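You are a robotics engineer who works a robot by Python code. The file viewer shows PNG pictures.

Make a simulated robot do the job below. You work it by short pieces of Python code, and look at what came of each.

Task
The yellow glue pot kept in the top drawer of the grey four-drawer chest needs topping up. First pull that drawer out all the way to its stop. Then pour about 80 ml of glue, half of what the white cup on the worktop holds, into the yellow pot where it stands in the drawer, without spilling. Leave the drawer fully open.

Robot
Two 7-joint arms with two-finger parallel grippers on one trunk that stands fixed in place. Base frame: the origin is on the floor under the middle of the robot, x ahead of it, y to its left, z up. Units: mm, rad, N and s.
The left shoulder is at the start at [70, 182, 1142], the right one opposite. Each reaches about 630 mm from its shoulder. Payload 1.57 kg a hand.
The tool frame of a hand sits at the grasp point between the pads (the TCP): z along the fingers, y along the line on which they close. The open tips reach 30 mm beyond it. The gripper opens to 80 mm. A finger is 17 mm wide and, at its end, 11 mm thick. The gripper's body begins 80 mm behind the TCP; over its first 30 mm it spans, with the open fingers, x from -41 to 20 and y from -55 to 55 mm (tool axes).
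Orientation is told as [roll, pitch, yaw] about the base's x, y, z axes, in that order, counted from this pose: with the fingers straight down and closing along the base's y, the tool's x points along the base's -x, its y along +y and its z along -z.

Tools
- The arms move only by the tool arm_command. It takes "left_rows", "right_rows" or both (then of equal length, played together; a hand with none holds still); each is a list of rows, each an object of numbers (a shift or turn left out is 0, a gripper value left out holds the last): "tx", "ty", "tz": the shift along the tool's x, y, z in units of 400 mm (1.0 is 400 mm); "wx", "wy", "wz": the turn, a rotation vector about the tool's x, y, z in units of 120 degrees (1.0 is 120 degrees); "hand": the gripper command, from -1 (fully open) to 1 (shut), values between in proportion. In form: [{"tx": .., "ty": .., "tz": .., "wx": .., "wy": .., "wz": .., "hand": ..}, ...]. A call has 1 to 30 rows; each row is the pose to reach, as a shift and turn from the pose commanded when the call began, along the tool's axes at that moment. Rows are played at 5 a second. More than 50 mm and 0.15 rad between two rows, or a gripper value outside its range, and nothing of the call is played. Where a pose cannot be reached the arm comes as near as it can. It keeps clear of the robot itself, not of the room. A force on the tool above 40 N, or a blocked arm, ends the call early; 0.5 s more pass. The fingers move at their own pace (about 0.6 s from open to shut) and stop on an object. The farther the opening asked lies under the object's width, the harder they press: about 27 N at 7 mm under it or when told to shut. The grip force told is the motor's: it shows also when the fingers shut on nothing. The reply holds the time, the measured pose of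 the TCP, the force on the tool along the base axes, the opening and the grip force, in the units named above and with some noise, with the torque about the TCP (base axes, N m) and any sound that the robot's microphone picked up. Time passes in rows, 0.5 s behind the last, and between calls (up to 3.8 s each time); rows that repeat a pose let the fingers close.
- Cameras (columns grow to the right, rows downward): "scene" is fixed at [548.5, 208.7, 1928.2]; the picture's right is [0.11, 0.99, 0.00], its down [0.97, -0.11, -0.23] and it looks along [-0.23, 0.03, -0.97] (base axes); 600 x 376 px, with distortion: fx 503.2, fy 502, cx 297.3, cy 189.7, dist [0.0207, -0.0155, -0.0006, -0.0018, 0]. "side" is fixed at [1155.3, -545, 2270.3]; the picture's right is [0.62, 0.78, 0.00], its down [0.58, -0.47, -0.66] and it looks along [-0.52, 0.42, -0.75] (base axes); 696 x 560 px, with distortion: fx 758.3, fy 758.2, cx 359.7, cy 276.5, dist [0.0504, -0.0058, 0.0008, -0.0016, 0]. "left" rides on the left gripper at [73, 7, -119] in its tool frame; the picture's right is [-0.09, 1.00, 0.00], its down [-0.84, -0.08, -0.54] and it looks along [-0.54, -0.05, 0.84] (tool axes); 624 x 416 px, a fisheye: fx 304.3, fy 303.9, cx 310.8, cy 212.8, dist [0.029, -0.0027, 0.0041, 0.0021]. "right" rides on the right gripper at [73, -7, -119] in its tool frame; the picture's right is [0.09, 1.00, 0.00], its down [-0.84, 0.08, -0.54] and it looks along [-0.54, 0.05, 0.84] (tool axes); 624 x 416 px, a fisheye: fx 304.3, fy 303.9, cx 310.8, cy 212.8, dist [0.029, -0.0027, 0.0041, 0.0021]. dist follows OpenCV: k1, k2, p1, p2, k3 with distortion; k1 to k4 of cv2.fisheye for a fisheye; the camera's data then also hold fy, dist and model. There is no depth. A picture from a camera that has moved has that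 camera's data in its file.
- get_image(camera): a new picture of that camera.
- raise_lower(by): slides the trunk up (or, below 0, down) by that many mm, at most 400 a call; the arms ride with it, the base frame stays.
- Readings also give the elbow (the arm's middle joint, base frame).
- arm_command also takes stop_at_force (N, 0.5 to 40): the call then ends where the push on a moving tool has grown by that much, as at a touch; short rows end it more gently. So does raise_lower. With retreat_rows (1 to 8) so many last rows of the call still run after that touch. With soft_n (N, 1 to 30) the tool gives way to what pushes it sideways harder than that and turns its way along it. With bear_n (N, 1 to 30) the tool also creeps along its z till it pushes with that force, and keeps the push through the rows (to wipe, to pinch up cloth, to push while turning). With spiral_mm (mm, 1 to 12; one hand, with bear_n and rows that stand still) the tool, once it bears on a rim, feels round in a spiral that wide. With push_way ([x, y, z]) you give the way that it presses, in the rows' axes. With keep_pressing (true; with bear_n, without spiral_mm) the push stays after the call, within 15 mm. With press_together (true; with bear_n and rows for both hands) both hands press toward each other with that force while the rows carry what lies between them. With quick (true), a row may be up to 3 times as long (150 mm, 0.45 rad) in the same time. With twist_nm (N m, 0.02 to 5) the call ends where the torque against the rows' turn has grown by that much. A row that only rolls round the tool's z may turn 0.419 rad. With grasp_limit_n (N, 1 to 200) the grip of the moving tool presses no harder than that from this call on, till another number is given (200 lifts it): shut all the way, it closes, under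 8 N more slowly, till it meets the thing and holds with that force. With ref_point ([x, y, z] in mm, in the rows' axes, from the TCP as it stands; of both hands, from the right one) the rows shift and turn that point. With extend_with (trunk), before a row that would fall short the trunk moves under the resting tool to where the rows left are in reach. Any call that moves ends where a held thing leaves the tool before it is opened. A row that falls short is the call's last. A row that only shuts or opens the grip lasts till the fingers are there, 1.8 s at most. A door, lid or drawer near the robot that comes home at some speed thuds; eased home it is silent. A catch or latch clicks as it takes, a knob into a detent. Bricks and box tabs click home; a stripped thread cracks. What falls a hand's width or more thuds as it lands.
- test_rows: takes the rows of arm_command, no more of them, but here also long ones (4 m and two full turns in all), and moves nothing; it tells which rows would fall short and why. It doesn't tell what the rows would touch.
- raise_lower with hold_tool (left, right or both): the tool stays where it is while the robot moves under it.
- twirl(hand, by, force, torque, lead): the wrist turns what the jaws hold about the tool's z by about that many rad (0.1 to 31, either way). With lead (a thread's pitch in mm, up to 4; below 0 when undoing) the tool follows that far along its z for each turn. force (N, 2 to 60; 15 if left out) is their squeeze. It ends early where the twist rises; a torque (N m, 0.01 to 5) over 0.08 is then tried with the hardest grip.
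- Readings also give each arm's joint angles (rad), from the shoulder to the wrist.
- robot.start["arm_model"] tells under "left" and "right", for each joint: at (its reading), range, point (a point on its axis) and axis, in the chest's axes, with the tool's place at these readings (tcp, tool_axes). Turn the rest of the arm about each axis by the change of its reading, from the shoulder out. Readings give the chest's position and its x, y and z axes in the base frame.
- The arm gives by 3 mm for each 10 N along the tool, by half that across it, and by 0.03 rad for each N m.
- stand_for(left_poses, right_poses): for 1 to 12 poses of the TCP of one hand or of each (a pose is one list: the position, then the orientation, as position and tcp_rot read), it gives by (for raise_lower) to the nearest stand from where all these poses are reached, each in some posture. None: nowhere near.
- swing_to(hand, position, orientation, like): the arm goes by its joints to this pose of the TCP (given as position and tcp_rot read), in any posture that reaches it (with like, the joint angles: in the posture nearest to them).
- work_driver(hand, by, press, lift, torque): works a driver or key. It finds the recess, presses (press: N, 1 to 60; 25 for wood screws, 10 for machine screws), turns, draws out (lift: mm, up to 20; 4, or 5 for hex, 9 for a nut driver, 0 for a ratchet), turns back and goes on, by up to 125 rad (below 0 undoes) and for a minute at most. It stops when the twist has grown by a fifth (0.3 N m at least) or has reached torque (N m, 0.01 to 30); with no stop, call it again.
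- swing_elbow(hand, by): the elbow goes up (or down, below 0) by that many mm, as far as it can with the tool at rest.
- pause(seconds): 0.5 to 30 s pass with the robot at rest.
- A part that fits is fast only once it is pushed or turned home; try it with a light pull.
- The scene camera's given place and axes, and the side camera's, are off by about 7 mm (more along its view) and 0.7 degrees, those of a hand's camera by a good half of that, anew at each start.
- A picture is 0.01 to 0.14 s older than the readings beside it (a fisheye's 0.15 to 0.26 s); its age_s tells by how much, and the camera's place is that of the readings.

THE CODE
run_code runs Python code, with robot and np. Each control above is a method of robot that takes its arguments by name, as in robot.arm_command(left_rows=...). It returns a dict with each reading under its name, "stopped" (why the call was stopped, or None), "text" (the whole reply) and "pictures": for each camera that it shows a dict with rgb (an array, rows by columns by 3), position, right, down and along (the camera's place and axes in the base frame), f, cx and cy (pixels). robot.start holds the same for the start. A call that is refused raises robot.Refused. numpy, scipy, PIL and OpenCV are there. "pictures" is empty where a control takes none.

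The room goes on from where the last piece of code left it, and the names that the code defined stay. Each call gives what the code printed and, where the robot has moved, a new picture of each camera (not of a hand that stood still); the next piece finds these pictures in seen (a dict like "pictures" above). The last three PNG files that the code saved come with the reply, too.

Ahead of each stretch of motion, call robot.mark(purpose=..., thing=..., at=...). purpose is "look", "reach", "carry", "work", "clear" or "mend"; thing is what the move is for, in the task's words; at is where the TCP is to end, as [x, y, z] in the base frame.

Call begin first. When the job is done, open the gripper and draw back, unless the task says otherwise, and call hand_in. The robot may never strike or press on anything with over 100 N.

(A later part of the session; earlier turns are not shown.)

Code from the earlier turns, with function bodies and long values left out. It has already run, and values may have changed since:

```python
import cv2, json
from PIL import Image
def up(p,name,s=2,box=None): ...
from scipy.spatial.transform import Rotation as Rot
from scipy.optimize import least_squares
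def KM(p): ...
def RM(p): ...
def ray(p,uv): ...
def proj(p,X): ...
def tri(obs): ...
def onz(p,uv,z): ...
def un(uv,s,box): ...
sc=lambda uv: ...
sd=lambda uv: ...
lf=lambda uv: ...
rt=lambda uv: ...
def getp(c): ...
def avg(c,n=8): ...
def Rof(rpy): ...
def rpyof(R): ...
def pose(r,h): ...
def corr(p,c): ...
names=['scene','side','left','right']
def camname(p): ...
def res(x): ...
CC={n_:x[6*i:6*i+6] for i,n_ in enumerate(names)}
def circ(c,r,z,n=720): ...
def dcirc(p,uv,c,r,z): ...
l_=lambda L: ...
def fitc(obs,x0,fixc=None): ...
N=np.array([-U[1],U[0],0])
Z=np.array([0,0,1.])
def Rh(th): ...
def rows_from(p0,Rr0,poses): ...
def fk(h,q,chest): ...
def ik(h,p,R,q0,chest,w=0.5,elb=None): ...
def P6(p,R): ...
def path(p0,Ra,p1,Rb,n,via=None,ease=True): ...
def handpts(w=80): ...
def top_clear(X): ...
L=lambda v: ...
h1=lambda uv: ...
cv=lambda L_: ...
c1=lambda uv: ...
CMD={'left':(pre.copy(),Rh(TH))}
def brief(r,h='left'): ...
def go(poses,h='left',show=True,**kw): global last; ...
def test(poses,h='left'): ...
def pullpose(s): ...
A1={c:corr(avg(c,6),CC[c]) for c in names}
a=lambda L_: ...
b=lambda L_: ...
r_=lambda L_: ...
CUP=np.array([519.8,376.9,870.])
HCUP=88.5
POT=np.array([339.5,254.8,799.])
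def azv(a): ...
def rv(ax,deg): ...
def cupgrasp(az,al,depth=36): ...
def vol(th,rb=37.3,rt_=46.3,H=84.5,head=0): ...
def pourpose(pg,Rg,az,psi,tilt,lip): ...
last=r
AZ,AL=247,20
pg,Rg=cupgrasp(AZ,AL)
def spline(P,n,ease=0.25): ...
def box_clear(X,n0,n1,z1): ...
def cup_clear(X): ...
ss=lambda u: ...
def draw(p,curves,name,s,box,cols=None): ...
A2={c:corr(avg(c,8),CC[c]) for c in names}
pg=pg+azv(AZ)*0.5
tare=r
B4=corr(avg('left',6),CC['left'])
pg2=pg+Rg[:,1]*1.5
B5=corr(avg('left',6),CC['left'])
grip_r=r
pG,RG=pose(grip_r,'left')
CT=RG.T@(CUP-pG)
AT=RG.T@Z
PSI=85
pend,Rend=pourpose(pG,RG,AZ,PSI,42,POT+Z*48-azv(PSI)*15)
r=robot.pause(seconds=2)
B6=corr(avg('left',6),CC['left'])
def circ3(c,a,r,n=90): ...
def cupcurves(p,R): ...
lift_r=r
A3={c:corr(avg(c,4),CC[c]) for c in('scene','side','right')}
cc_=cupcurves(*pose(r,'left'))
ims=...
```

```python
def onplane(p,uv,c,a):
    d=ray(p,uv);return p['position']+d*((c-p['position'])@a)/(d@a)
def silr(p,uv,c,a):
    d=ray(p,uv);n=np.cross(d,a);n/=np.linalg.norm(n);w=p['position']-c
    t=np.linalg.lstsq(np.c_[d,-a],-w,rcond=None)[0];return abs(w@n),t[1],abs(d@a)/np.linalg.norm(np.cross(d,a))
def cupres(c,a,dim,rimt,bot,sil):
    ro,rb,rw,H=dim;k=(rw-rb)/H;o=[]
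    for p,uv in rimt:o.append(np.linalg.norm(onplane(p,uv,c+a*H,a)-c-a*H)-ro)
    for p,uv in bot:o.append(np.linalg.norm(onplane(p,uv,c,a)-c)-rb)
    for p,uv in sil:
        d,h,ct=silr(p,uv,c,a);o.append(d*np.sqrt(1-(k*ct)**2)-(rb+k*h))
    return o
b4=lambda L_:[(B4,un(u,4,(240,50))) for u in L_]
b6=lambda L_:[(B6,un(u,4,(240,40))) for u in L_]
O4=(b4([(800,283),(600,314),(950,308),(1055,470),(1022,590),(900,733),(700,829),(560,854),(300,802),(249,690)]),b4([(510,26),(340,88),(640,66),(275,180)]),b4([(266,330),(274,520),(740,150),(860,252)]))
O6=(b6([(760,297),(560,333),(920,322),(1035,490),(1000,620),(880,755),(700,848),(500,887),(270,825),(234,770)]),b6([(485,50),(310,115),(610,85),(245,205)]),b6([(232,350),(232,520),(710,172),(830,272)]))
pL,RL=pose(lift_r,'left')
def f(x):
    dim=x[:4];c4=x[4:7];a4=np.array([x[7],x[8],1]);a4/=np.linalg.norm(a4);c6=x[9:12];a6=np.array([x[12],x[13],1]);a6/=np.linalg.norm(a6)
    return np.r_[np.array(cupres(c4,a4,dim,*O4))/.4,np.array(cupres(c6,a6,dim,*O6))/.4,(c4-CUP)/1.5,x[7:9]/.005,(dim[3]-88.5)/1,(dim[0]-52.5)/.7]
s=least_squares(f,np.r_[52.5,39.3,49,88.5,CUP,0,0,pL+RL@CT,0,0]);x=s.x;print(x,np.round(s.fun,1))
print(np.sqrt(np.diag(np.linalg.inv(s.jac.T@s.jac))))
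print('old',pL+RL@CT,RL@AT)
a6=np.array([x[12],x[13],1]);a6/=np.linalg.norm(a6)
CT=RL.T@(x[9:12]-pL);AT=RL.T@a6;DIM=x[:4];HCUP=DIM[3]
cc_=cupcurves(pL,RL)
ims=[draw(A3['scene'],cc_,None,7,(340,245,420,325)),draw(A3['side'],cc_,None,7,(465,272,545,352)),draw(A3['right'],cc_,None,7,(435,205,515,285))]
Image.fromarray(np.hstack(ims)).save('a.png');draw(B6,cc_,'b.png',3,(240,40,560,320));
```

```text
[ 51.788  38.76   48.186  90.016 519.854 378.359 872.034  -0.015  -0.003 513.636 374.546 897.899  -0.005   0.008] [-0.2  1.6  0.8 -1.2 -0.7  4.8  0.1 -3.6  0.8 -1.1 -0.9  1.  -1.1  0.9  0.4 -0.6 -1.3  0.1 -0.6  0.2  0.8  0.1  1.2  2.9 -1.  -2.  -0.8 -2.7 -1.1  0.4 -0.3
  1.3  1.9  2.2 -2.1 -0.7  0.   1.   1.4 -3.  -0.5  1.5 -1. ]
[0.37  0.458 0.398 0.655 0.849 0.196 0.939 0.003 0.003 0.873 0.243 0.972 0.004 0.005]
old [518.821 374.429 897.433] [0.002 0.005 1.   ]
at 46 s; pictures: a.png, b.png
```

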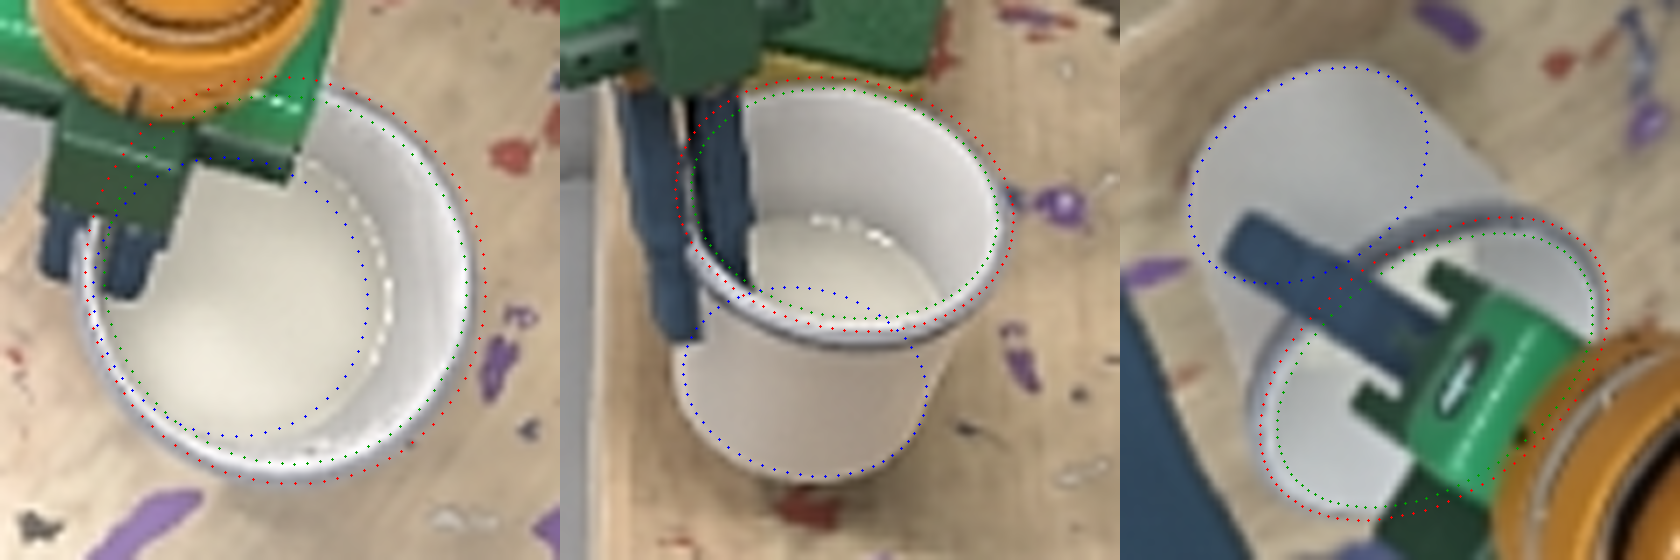

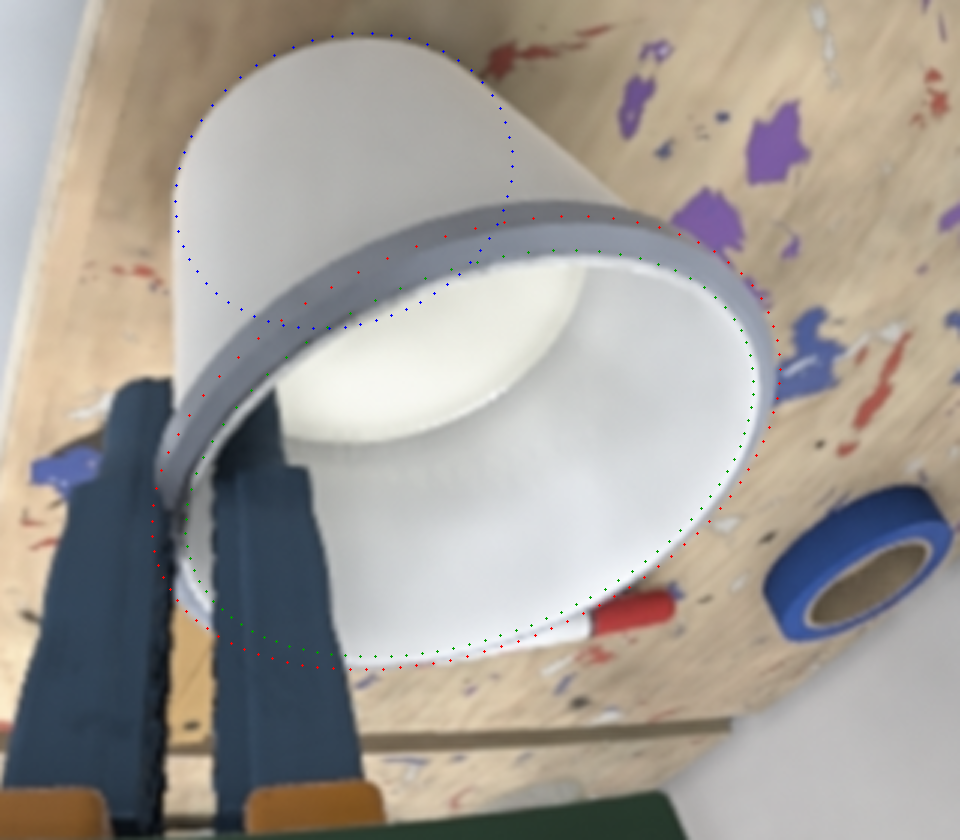

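```python
HCUP=89.;a6=np.array([.003,.009,1]);a6/=np.linalg.norm(a6)
CT=RL.T@(np.array([514.3,373.3,897.])-pL);AT=RL.T@a6
# cup frame in the tool: x toward the lip, z along the axis
xl_=azv(AZ-180);xl_=xl_-a6*(xl_@a6);xl_/=np.linalg.norm(xl_)
RC=RL.T@np.c_[xl_,np.cross(a6,xl_),a6]
LIPT=CT+RC@[48.5,0,HCUP]
def cpose(lip,psi,tilt):
    Rc=rv(Z,psi)@rv([0,1,0],tilt);R=Rc@RC.T;return lip-R@LIPT,R
def cupstate(p,R):
    a=R@AT;t=np.degrees(np.arccos(a[2]));psi=np.degrees(np.arctan2(a[1],a[0]))
    d=-Z+a*a[2];d/=np.linalg.norm(d);return round(t,2),round(psi,1),p+R@CT+a*HCUP+d*48.5
def cuppts(p,R):
    c=p+R@CT;a=R@AT
    return np.vstack([circ3(c+a*h,a,39.3+9.4*h/HCUP+(3.5 if h>80 else 0),48) for h in np.linspace(0,HCUP,16)])
def pot_clear(X):
    dr=np.linalg.norm(X[:,:2]-POT[:2],axis=1)-54;dz=X[:,2]-801
    return np.where((dr<0)&(dz<0),np.maximum(dr,dz),np.hypot(np.maximum(dr,0),np.maximum(dz,0))).min()
PSI=72
def lipat(t): return POT+Z*np.interp(t,[42,50,62,70],[58,48,36,32])-azv(PSI)*14
lip0=pL+RL@LIPT
way=[lip0,lip0+N*70+Z*2,np.array([415,305,975]),np.array([360,258,925]),lipat(42)]
PP,s=spline(way,26,0.35)
carry=[cpose(p,67+(PSI-67)*ss(u),0.5+41.5*np.interp(u,[0,.3,.45,.6,1],[0,0,.1,.3,1])) for p,u in zip(PP,s)]
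pour=[cpose(lipat(t),PSI,t) for t in(50,56,62,68)]
q=np.array(lift_r['left_joint angles']);c2=np.array(lift_r['chest position'])
for p,R_ in carry+pour:
    X=cuppts(p,R_);q,er,pts=ik('left',p,R_,q,c2)
    print(p.round(),cupstate(p,R_)[0],'top',round(top_clear(X)),'pot',round(pot_clear(X)),'hand',round(top_clear(p+handpts(6)@R_.T)),round(er,1),q,pts[5].round())
print(CMD['left'][0],Rot.from_matrix(carry[0][1]@CMD['left'][1].T).as_rotvec());print(test(carry+pour))
```

```text
[495. 333. 979.] 0.5 top 27 pot 152 hand 77 0.0 [ 1.6    0.897 -1.926  1.029  1.776 -0.936 -0.325] [ 421.  342. 1176.]
[494. 331. 979.] 0.5 top 27 pot 150 hand 77 0.0 [ 1.607  0.906 -1.932  1.055  1.765 -0.933 -0.306] [ 420.  340. 1176.]
[491. 328. 980.] 0.5 top 27 pot 147 hand 77 0.0 [ 1.619  0.923 -1.941  1.103  1.744 -0.928 -0.27 ] [ 417.  337. 1176.]
[486. 323. 980.] 0.5 top 28 pot 142 hand 78 0.0 [ 1.636  0.948 -1.955  1.172  1.712 -0.922 -0.216] [ 412.  332. 1177.]
[479. 316. 981.] 0.5 top 28 pot 136 hand 79 0.0 [ 1.657  0.977 -1.971  1.26   1.668 -0.917 -0.144] [ 405.  325. 1177.]
[470. 307. 981.] 0.5 top 28 pot 128 hand 81 0.0 [ 1.68   1.009 -1.987  1.363  1.614 -0.915 -0.057] [ 396.  316. 1177.]
[460. 297. 981.] 0.5 top 29 pot 119 hand 83 0.0 [ 1.703  1.042 -2.003  1.475  1.55  -0.917  0.044] [ 386.  306. 1177.]
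[448. 285. 981.] 0.5 top 29 pot 111 hand 87 0.0 [ 1.723  1.073 -2.016  1.592  1.479 -0.926  0.155] [ 374.  294. 1178.]
[435. 272. 981.] 0.5 top 28 pot 103 hand 94 0.0 [ 1.737  1.1   -2.027  1.711  1.404 -0.942  0.274] [ 361.  280. 1177.]
[422. 258. 980.] 1.16 top 27 pot 98 hand 105 0.0 [ 1.745  1.123 -2.032  1.819  1.349 -0.959  0.38 ] [ 348.  268. 1177.]
[408. 244. 980.] 2.8 top 36 pot 95 hand 119 0.0 [ 1.749  1.145 -2.032  1.907  1.324 -0.971  0.46 ] [ 336.  258. 1177.]
[394. 231. 979.] 4.44 top 53 pot 92 hand 132 0.0 [ 1.748  1.162 -2.032  1.988  1.3   -0.978  0.538] [ 325.  250. 1177.]
[382. 218. 980.] 7.5 top 73 pot 88 hand 147 0.0 [ 1.748  1.189 -2.027  2.046  1.319 -0.971  0.574] [ 316.  247. 1178.]
[369. 207. 980.] 10.77 top 92 pot 82 hand 162 0.0 [ 1.74   1.215 -2.026  2.096  1.337 -0.951  0.603] [ 307.  245. 1176.]
[357. 195. 975.] 14.39 top 110 pot 74 hand 175 0.0 [ 1.72   1.241 -2.03   2.136  1.35  -0.91   0.625] [ 299.  245. 1171.]
[345. 186. 970.] 18.69 top 124 pot 64 hand 188 0.0 [ 1.69   1.271 -2.04   2.156  1.382 -0.85   0.614] [ 292.  249. 1163.]
[336. 178. 963.] 22.98 top 129 pot 54 hand 198 0.0 [ 1.654  1.298 -2.053  2.158  1.426 -0.78   0.574] [ 286.  255. 1152.]
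[328. 174. 956.] 27.1 top 133 pot 44 hand 199 0.0 [ 1.615  1.321 -2.066  2.137  1.499 -0.709  0.495] [ 283.  263. 1141.]
[323. 172. 948.] 30.83 top 136 pot 34 hand 190 0.0 [ 1.569  1.334 -2.077  2.102  1.593 -0.641  0.39 ] [ 280.  272. 1128.]
[318. 170. 940.] 34.07 top 139 pot 25 hand 182 0.0 [ 1.517  1.337 -2.081  2.058  1.703 -0.584  0.265] [ 279.  280. 1114.]
[315. 170. 932.] 36.76 top 142 pot 22 hand 174 0.0 [ 1.461  1.333 -2.074  2.01   1.824 -0.545  0.132] [ 278.  287. 1102.]
[313. 170. 925.] 38.86 top 144 pot 20 hand 168 0.0 [ 1.406  1.326 -2.058  1.964  1.938 -0.523  0.006] [ 278.  293. 1092.]
[312. 170. 920.] 40.38 top 146 pot 18 hand 163 0.0 [ 1.36   1.318 -2.039  1.926  2.03  -0.514 -0.093] [ 278.  298. 1084.]
[312. 171. 917.] 41.36 top 147 pot 16 hand 160 0.0 [ 1.327  1.312 -2.024  1.9    2.091 -0.512 -0.161] [ 278.  301. 1078.]
[311. 171. 915.] 41.87 top 147 pot 15 hand 158 0.0 [ 1.31   1.309 -2.015  1.886  2.123 -0.513 -0.196] [ 278.  302. 1076.]
[311. 171. 914.] 42.0 top 147 pot 15 hand 158 0.0 [ 1.305  1.308 -2.013  1.882  2.132 -0.513 -0.205] [ 278.  303. 1075.]
[314. 180. 914.] 50.0 top 147 pot 16 hand 140 0.0 [ 1.143  1.287 -1.874  1.687  2.503 -0.667 -0.565] [ 288.  331. 1057.]
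[316. 187. 915.] 56.0 top 146 pot 16 hand 126 0.0 [ 1.055  1.246 -1.809  1.52   2.691 -0.819 -0.732] [ 294.  352. 1043.]
[319. 194. 914.] 62.0 top 145 pot 17 hand 109 0.0 [ 0.978  1.18  -1.765  1.323  2.83  -0.997 -0.845] [ 301.  371. 1026.]
[321. 202. 916.] 68.0 top 144 pot 19 hand 92 0.0 [ 0.822  1.099 -1.577  1.099  2.842 -1.208 -0.863] [ 307.  389. 1010.]
[495.689 333.494 978.894] [-0.002  0.002 -0.002]
every row is in reach
at 46 s; pictures: scene, side
```

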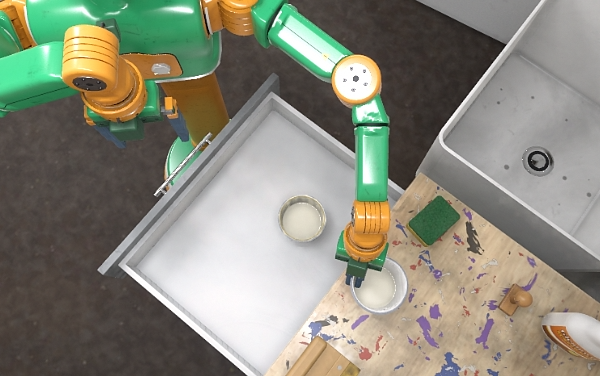

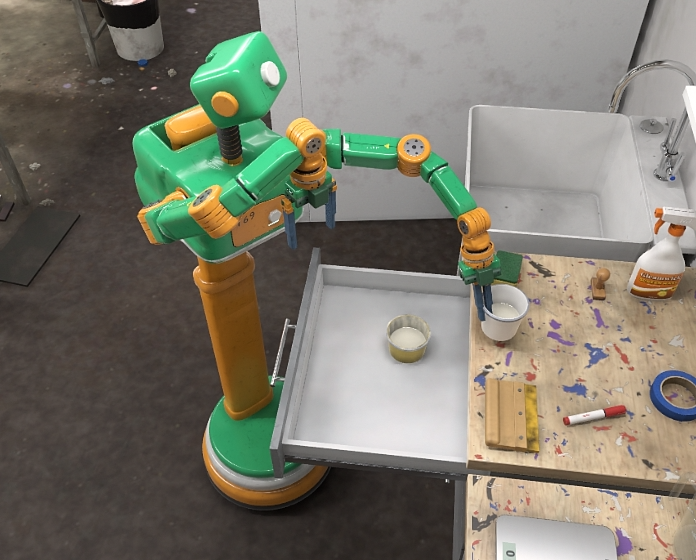

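```python
PSI=77
way=[lip0,lip0+N*70+Z*2,np.array([415,305,975]),np.array([361,258,925]),lipat(42)]
PP,s=spline(way,28,0.35)
carry=[cpose(p,67+(PSI-67)*ss(u),0.5+41.5*np.interp(u,[0,.3,.45,.6,1],[0,0,.1,.3,1])) for p,u in zip(PP,s)]
pour=[cpose(lipat(t),PSI,t) for t in(50,56,62,68)]
t=test(carry[1::2]+pour);print(t);assert t.startswith('every')
robot.mark(purpose='carry',thing='white cup',at=L(carry[-1][0]))
r=go(carry)
r=robot.pause(seconds=4);print(r['left_mean force'],r['right_mean force']);w0=r
print(cupstate(*pose(r,'left')),lipat(42))
def look(n=5):
    return {c:corr(avg(c,n),CC[c]) for c in names}
A4=look()
cc_=cupcurves(*pose(r,'left'))+[circ(POT,50,799,70),circ(POT,45.2,759.5,70)]
draw(A4['left'],cc_,'a.png',3,(260,20,624,330));
ims=[draw(A4['scene'],cc_,None,5,(235,165,345,275)),draw(A4['side'],cc_,None,5,(335,265,445,375)),draw(A4['right'],cc_,None,5,(345,60,455,170))]
Image.fromarray(np.hstack(ims)).save('b.png')
```

```text
every row is in reach
t 51.3 stopped None
   left_position [317.8, 168.6, 914.3]
   left_tcp_rot [-0.649, -0.289, -0.02]
   left_ft_force [0.3, 0.4, -2.2]
   left_moment [0.0, 0.01, -0.02]
   left_grip_width 6.1
   left_finger_force 26.7
   left_joint angles [1.326, 1.316, -2.04, 1.941, 1.997, -0.421, -0.005]
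   left_elbow [139.8, 386.7, 1200.8]
   left joints allow a turn about the tool's z of [2.967, -3.316]
   trunk travel left (down, up) [-866.0, 74.0]
   chest position [2.0, 1.9, 1228.2]
   stops so far 1
   err [-0.716 -0.497  0.048] [ 0.001 -0.006  0.001]
[-0.03, 0.07, -2.1] [-0.08, -0.12, 0.03]
(np.float64(41.87), np.float64(77.4), array([335.518, 241.019, 857.221])) [336.351 241.159 857.   ]
at 57 s; pictures: scene, left, side, a.png, b.png
```

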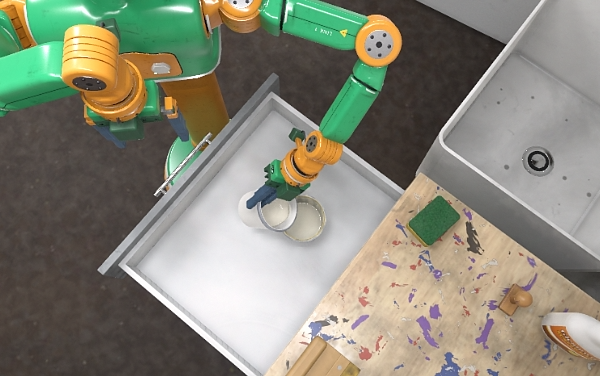

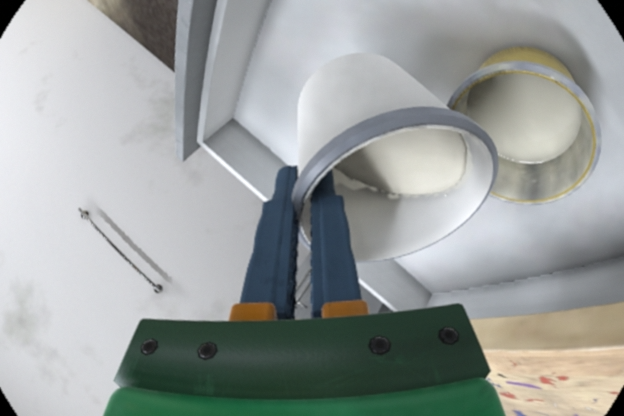

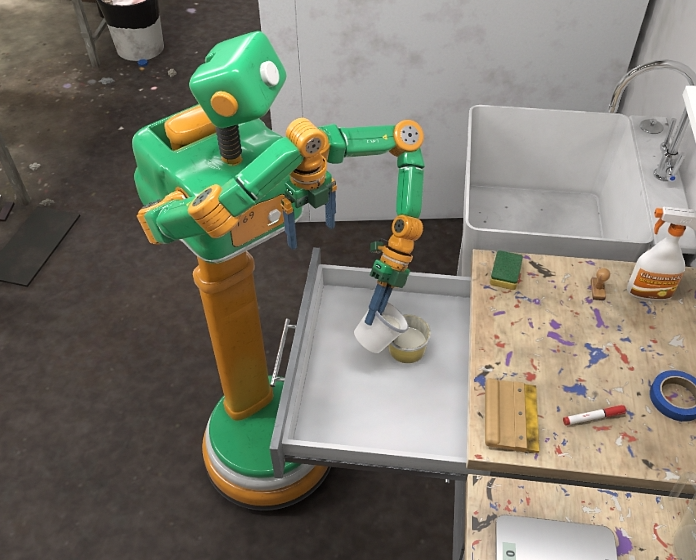

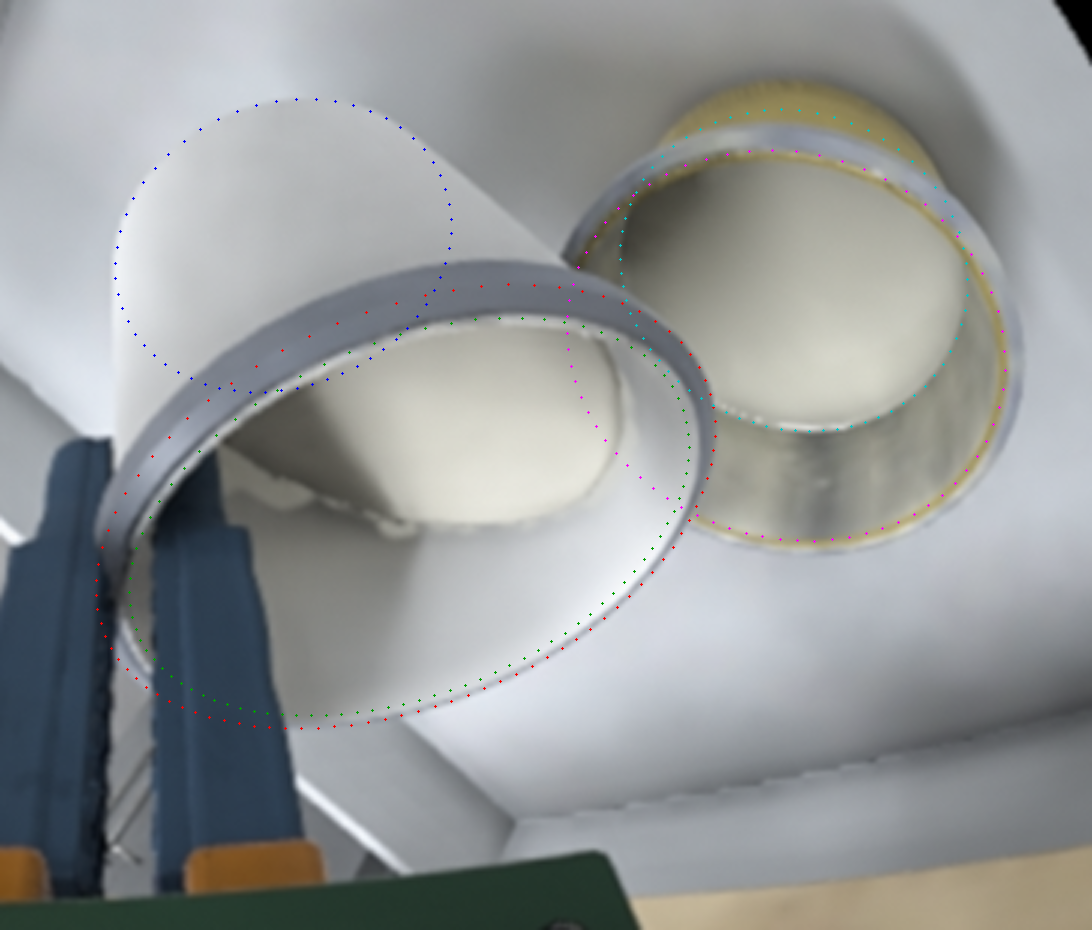

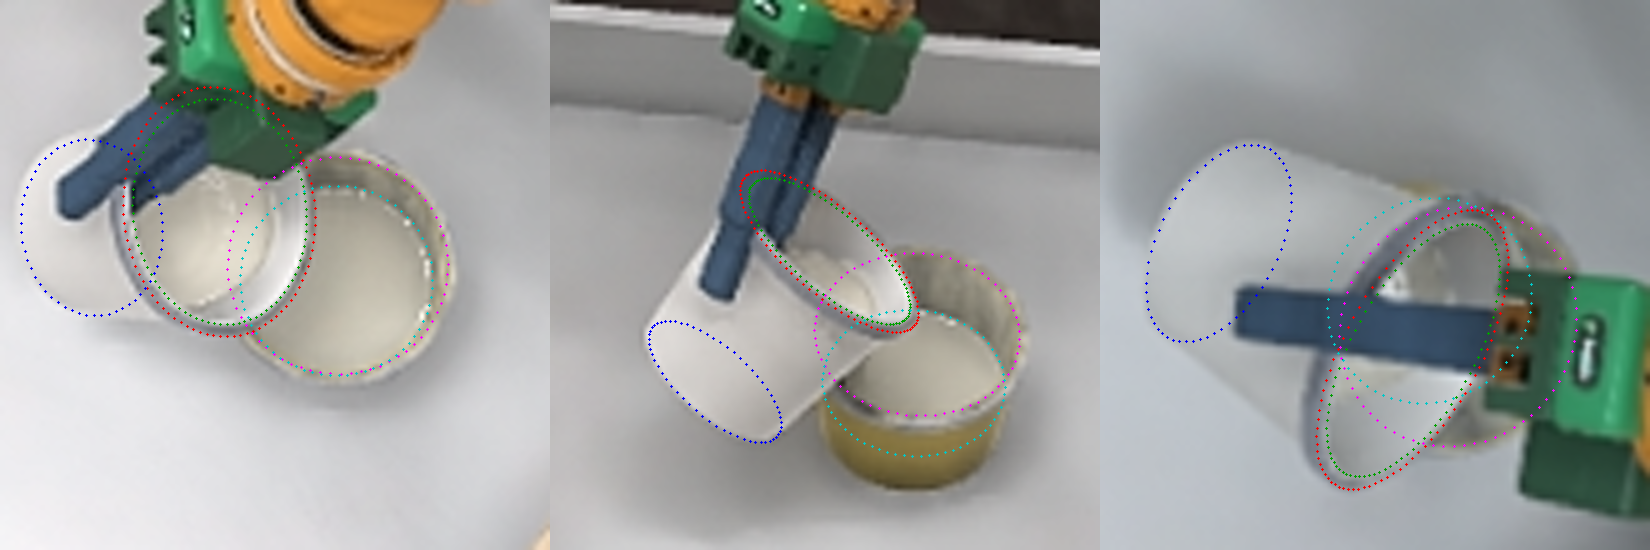

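```python
def unwrap(p,az0=None,span=50,s=8):
    d=POT-p['position']
    if az0 is None: az0=np.degrees(np.arctan2(d[1],d[0]))
    zs=np.arange(806,748,-1/s);az=np.radians(np.linspace(az0+span,az0-span,400))
    Zg,Ag=np.meshgrid(zs,az,indexing='ij');Rg_=45.2+(Zg-759.5)*0.11
    X=np.stack([POT[0]+Rg_*np.cos(Ag),POT[1]+Rg_*np.sin(Ag),Zg],-1)
    uv=proj(p,X.reshape(-1,3)).reshape(len(zs),len(az),2).astype(np.float32)
    im=cv2.remap(np.asarray(p['rgb']).astype(np.float32),uv[...,0],uv[...,1],cv2.INTER_CUBIC)
    return np.clip(im,0,255),zs
def ticks(im,zs):
    im=im.astype(np.uint8).copy()
    for z in range(750,806,5):
        y=int(np.argmin(abs(zs-z)));cv2.line(im,(0,y),(12,y),(255,0,0),1);cv2.line(im,(195,y),(205,y),(255,0,0),1);cv2.putText(im,str(z),(14,y+4),0,0.4,(255,0,0),1)
    return im
robot.mark(purpose='work',thing='glue from the white cup into the yellow pot',at=L(cpose(lipat(62),PSI,62)[0]))
ts=np.interp(np.arange(1,29),[0,1,6,26,28],[42,42.5,48,57.6,58])
r=go([cpose(lipat(t),PSI,t) for t in ts])
mid=r['pictures']['left']
r=robot.pause(seconds=3);print(r['time_s'],r['left_mean force'],r['right_mean force'],cupstate(*pose(r,'left')))
A5=look(4)
up(np.hstack([mid['rgb'][20:280,380:624],A5['left']['rgb'][20:280,380:624]]),'a.png',3)
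Image.fromarray(np.hstack([ticks(*unwrap(A[c])) for c in('left','side') for A in(A4,A5)])).save('b.png')
up(np.hstack([A5['scene']['rgb'][165:275,235:345],A5['side']['rgb'][275:385,335:445]]),'c.png',6)
```

```text
t 62.5 stopped None
   left_position [321.4, 187.2, 914.7]
   left_tcp_rot [-0.933, -0.213, 0.048]
   left_ft_force [-0.2, -0.6, -1.2]
   left_moment [0.04, 0.03, 0.01]
   left_grip_width 6.1
   left_finger_force 27.1
   left_joint angles [0.801, 1.267, -1.517, 1.536, 2.639, -0.794, -0.661]
   left_elbow [132.9, 382.7, 1169.2]
   left joints allow a turn about the tool's z of [2.443, -3.665]
   trunk travel left (down, up) [-866.0, 74.0]
   chest position [2.4, 2.7, 1229.5]
   stops so far 1
   err [-1.312 -0.076  0.206] [-0.003  0.002 -0.002]
Traceback (most recent call last):
  File "code33", line 19, in <module>
    mid=r['pictures']['left']
        ~~~~~~~~~~~~~^^^^^^^^
KeyError: 'left'
at 62 s; pictures: scene, left, side
```

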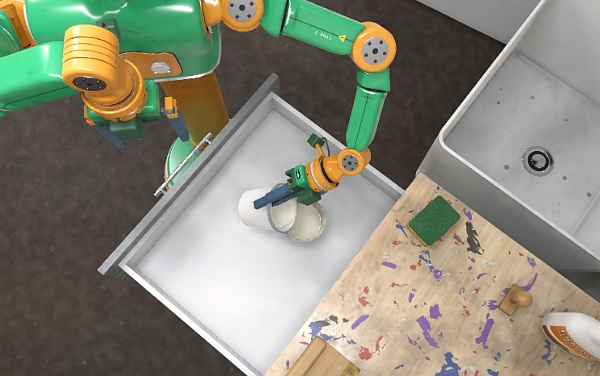

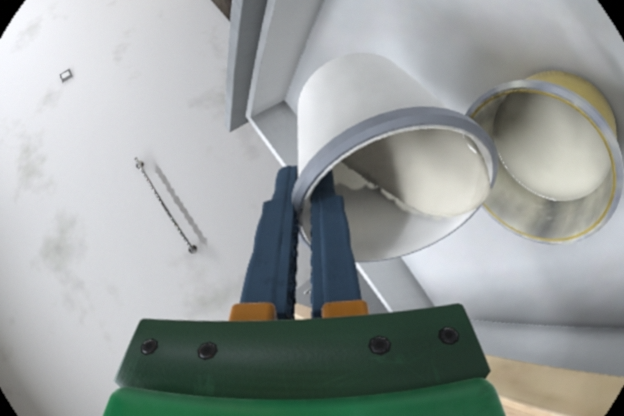

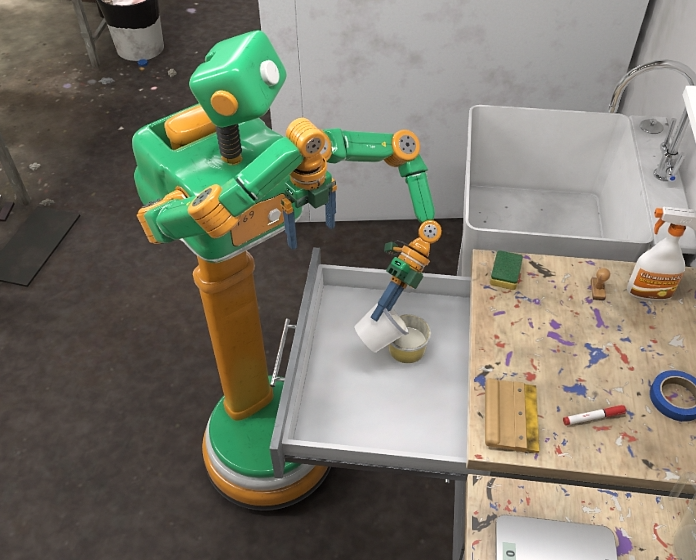

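```python
mid=seen['left']
print(cupstate(*pose(last,'left')))
A5=look(4)
up(np.hstack([mid['rgb'][20:280,380:624],A5['left']['rgb'][20:280,380:624]]),'a.png',3)
Image.fromarray(np.hstack([ticks(*unwrap(A[c])) for c in('left','side') for A in(A4,A5)])).save('b.png')
up(np.hstack([A5['scene']['rgb'][165:275,235:345],A5['side']['rgb'][275:385,335:445]]),'c.png',6)
```

```text
(np.float64(58.21), np.float64(76.8), array([335.034, 240.796, 839.   ]))
at 67 s; pictures: a.png, b.png, c.png
```

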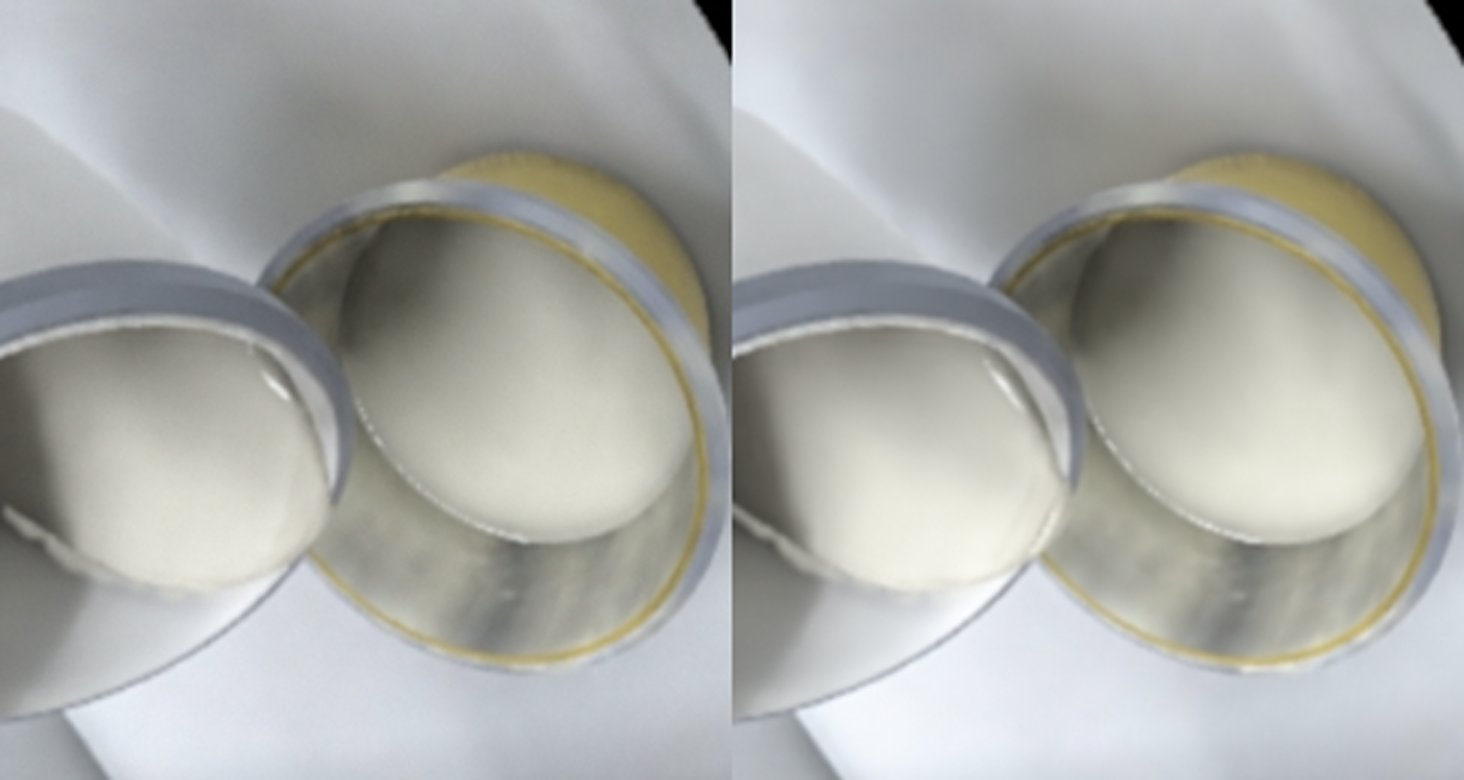

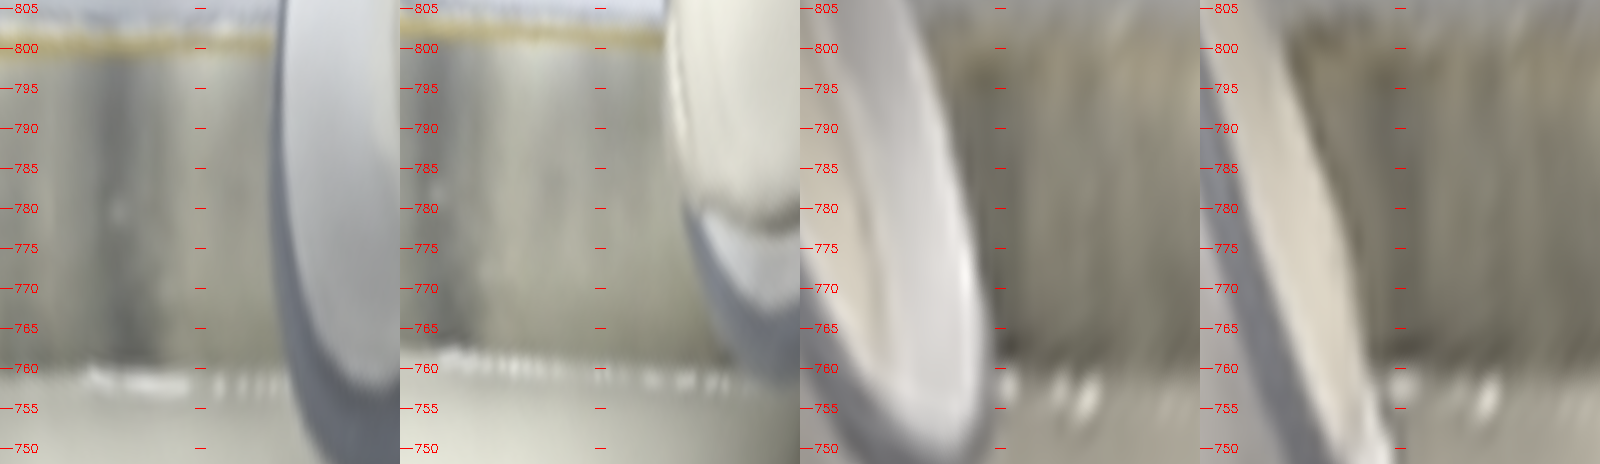

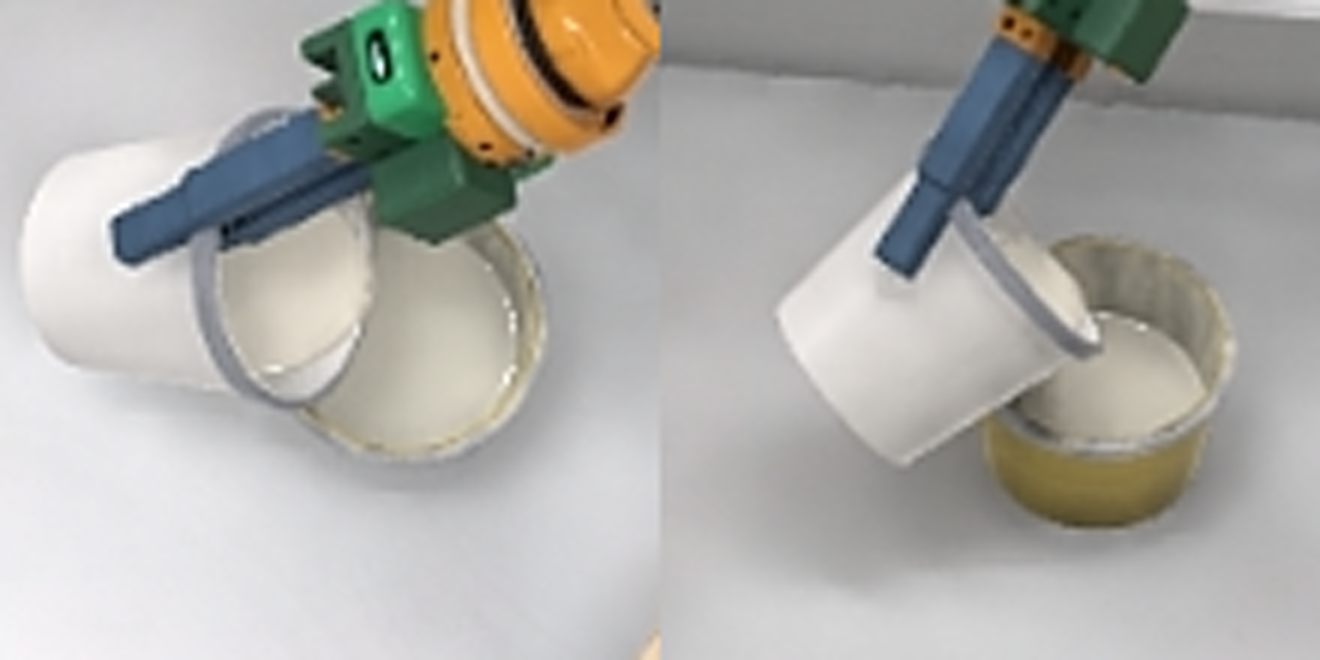

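```python
fr=[]
for i in range(3):
    r=robot.pause(seconds=1.5);print(r['time_s'],r['left_mean force'])
    fr.append({c:corr(avg(c,2),CC[c]) for c in('left','side','scene')})
def strip(fr,lb=(420,110,560,250)):
    up(np.hstack([f['left']['rgb'][lb[1]:lb[3],lb[0]:lb[2]] for f in fr]),'a.png',1700/len(fr)/(lb[2]-lb[0]))
    up(np.vstack([np.hstack([f['side']['rgb'][305:365,375:435] for f in fr]),np.hstack([f['scene']['rgb'][188:248,270:330] for f in fr])]),'b.png',1700/len(fr)/60)
strip([A5]+fr)
```

```text
72.5 [0.03, 0.2, -2.07]
74.4 [0.14, 0.05, -2.26]
75.9 [-0.01, -0.1, -1.98]
at 76 s; pictures: scene, side, a.png, b.png
```

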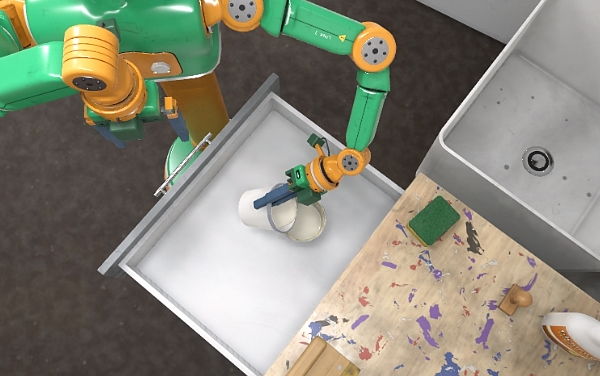

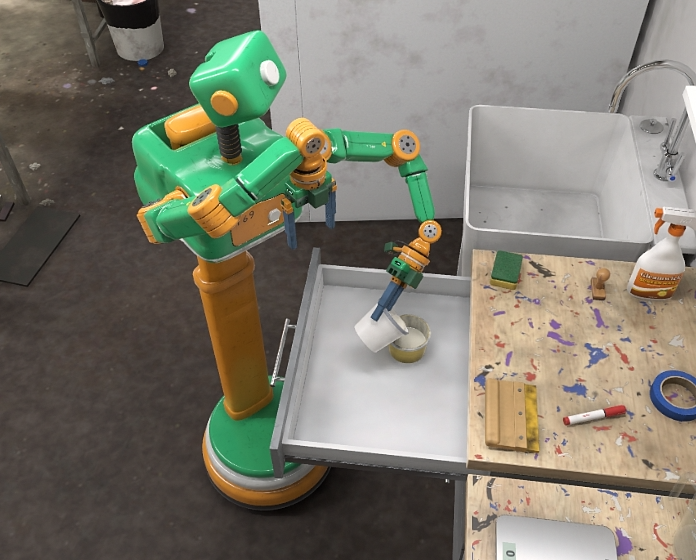

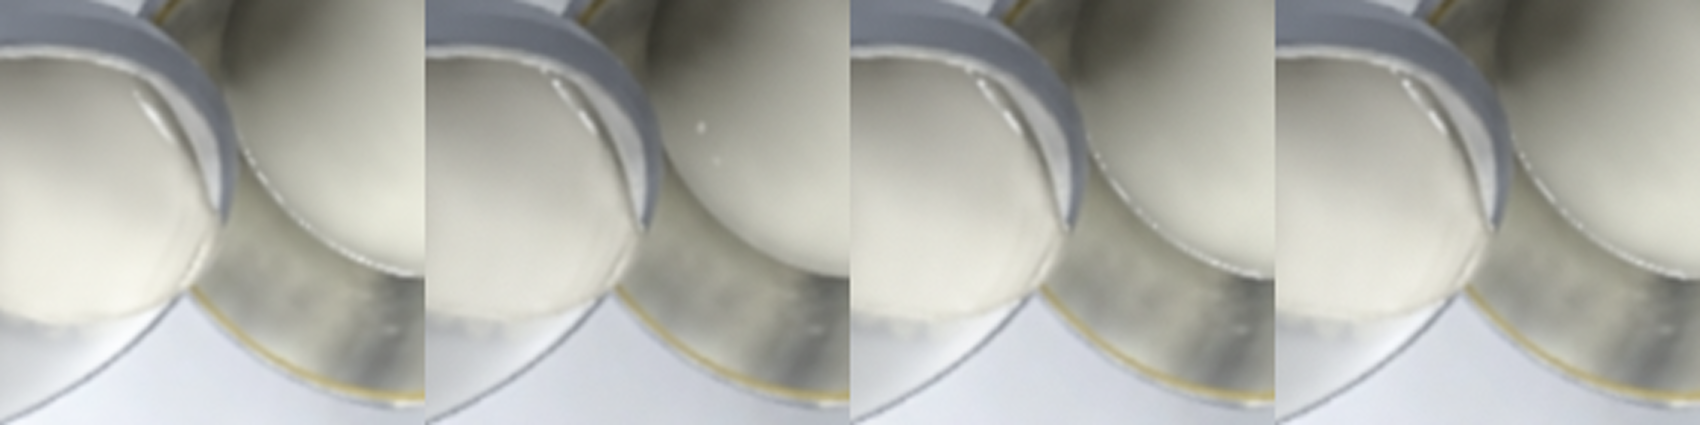

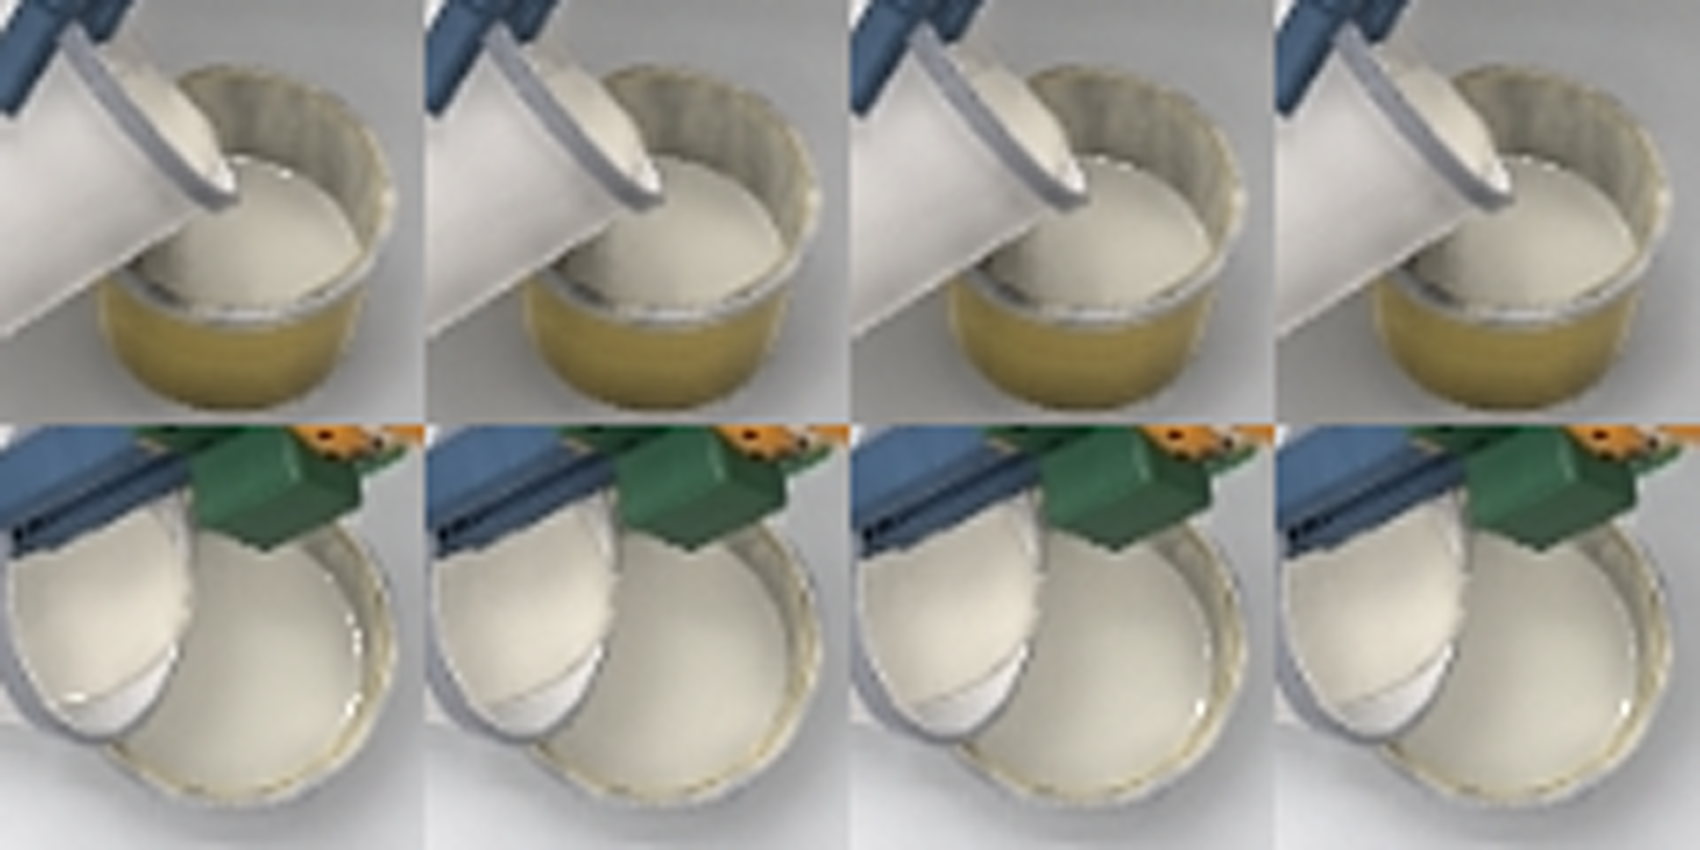

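```python
from scipy.ndimage import gaussian_filter1d, gaussian_filter
print([(t,round(vol(t,head=8.5))) for t in range(56,78,2)])
def level_side(p):
    im,zs=unwrap(p,az0=105,span=14);g=im.mean(2);g=np.minimum(g,np.median(g[-30:])*1.02).mean(1);d=gaussian_filter1d(g,6,order=1)
    m=(zs<785)&(zs>753);return zs[m][np.argmax(d[m])]
def level_left(p):
    d=POT-p['position'];az0=np.degrees(np.arctan2(d[1],d[0]))+25
    im,zs=unwrap(p,az0=az0,span=20);o=[]
    for k in range(0,400,50):
        b_=im[:,k:k+50].mean(1);y=gaussian_filter1d(b_[:,0]-b_[:,2],4);m=zs>795;zr=zs[m][np.argmax(y[m])]
        g=b_.mean(1);g=np.minimum(g,np.median(g[-40:])*1.02);dd=gaussian_filter1d(g,5,order=1);m=(zs<785)&(zs>753);o.append(zr-zs[m][np.argmax(dd[m])])
    return np.median(o)
print('side',[level_side(A['side']) for A in(A1,A2,A3,A4,A5,*fr)]);print('left',[level_left(A['left']) for A in(A4,A5,*fr)])
def lipat(t): return POT+Z*np.interp(t,[42,50,58,64,72],[58,48,40,37,30])-azv(PSI)*np.interp(t,[58,64],[14,6])
print([round(pot_clear(cuppts(*cpose(lipat(t),PSI,t))),1) for t in(58,61,64,68,72)])
robot.mark(purpose='work',thing='glue from the white cup into the yellow pot',at=L(cpose(lipat(69),PSI,69)[0]))
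r=go([cpose(lipat(t),PSI,t) for t in np.linspace(58,64,11)[1:]],show=False);print(r['time_s'],r['stopped'],cupstate(*pose(r,'left')),r['left_joint angles'])
def snap(n=2):
    f={c:corr(avg(c,n),CC[c]) for c in('left','side','scene')};print('   side',level_side(f['side']),'left',level_left(f['left']));return f
fr=[snap()]
for i in range(2):
    r=robot.pause(seconds=1.2);print(r['time_s'],r['left_mean force']);fr.append(snap())
strip(fr,(440,70,624,260))
```

```text
[(56, 177), (58, 162), (60, 147), (62, 134), (64, 121), (66, 108), (68, 96), (70, 85), (72, 75), (74, 65), (76, 56)]
side [np.float64(758.875), np.float64(759.0), np.float64(759.0), np.float64(759.125), np.float64(759.0), np.float64(758.375), np.float64(759.625), np.float64(759.625)]
left [np.float64(40.8125), np.float64(40.3125), np.float64(40.375), np.float64(39.6875), np.float64(39.6875)]
[np.float64(16.5), np.float64(16.3), np.float64(16.5), np.float64(17.0), np.float64(17.4)]
78.2 None (np.float64(64.15), np.float64(77.0), array([338.103, 247.859, 837.195])) [0.586, 1.192, -1.232, 1.312, 2.656, -1.031, -0.709]
   side 759.5 left 39.6875
79.8 [0.05, -0.22, -2.13]
   side 758.875 left 40.375
81.5 [-0.38, 0.05, -1.95]
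   side 759.75 left 39.5
at 82 s; pictures: scene, left, side, a.png, b.png
```

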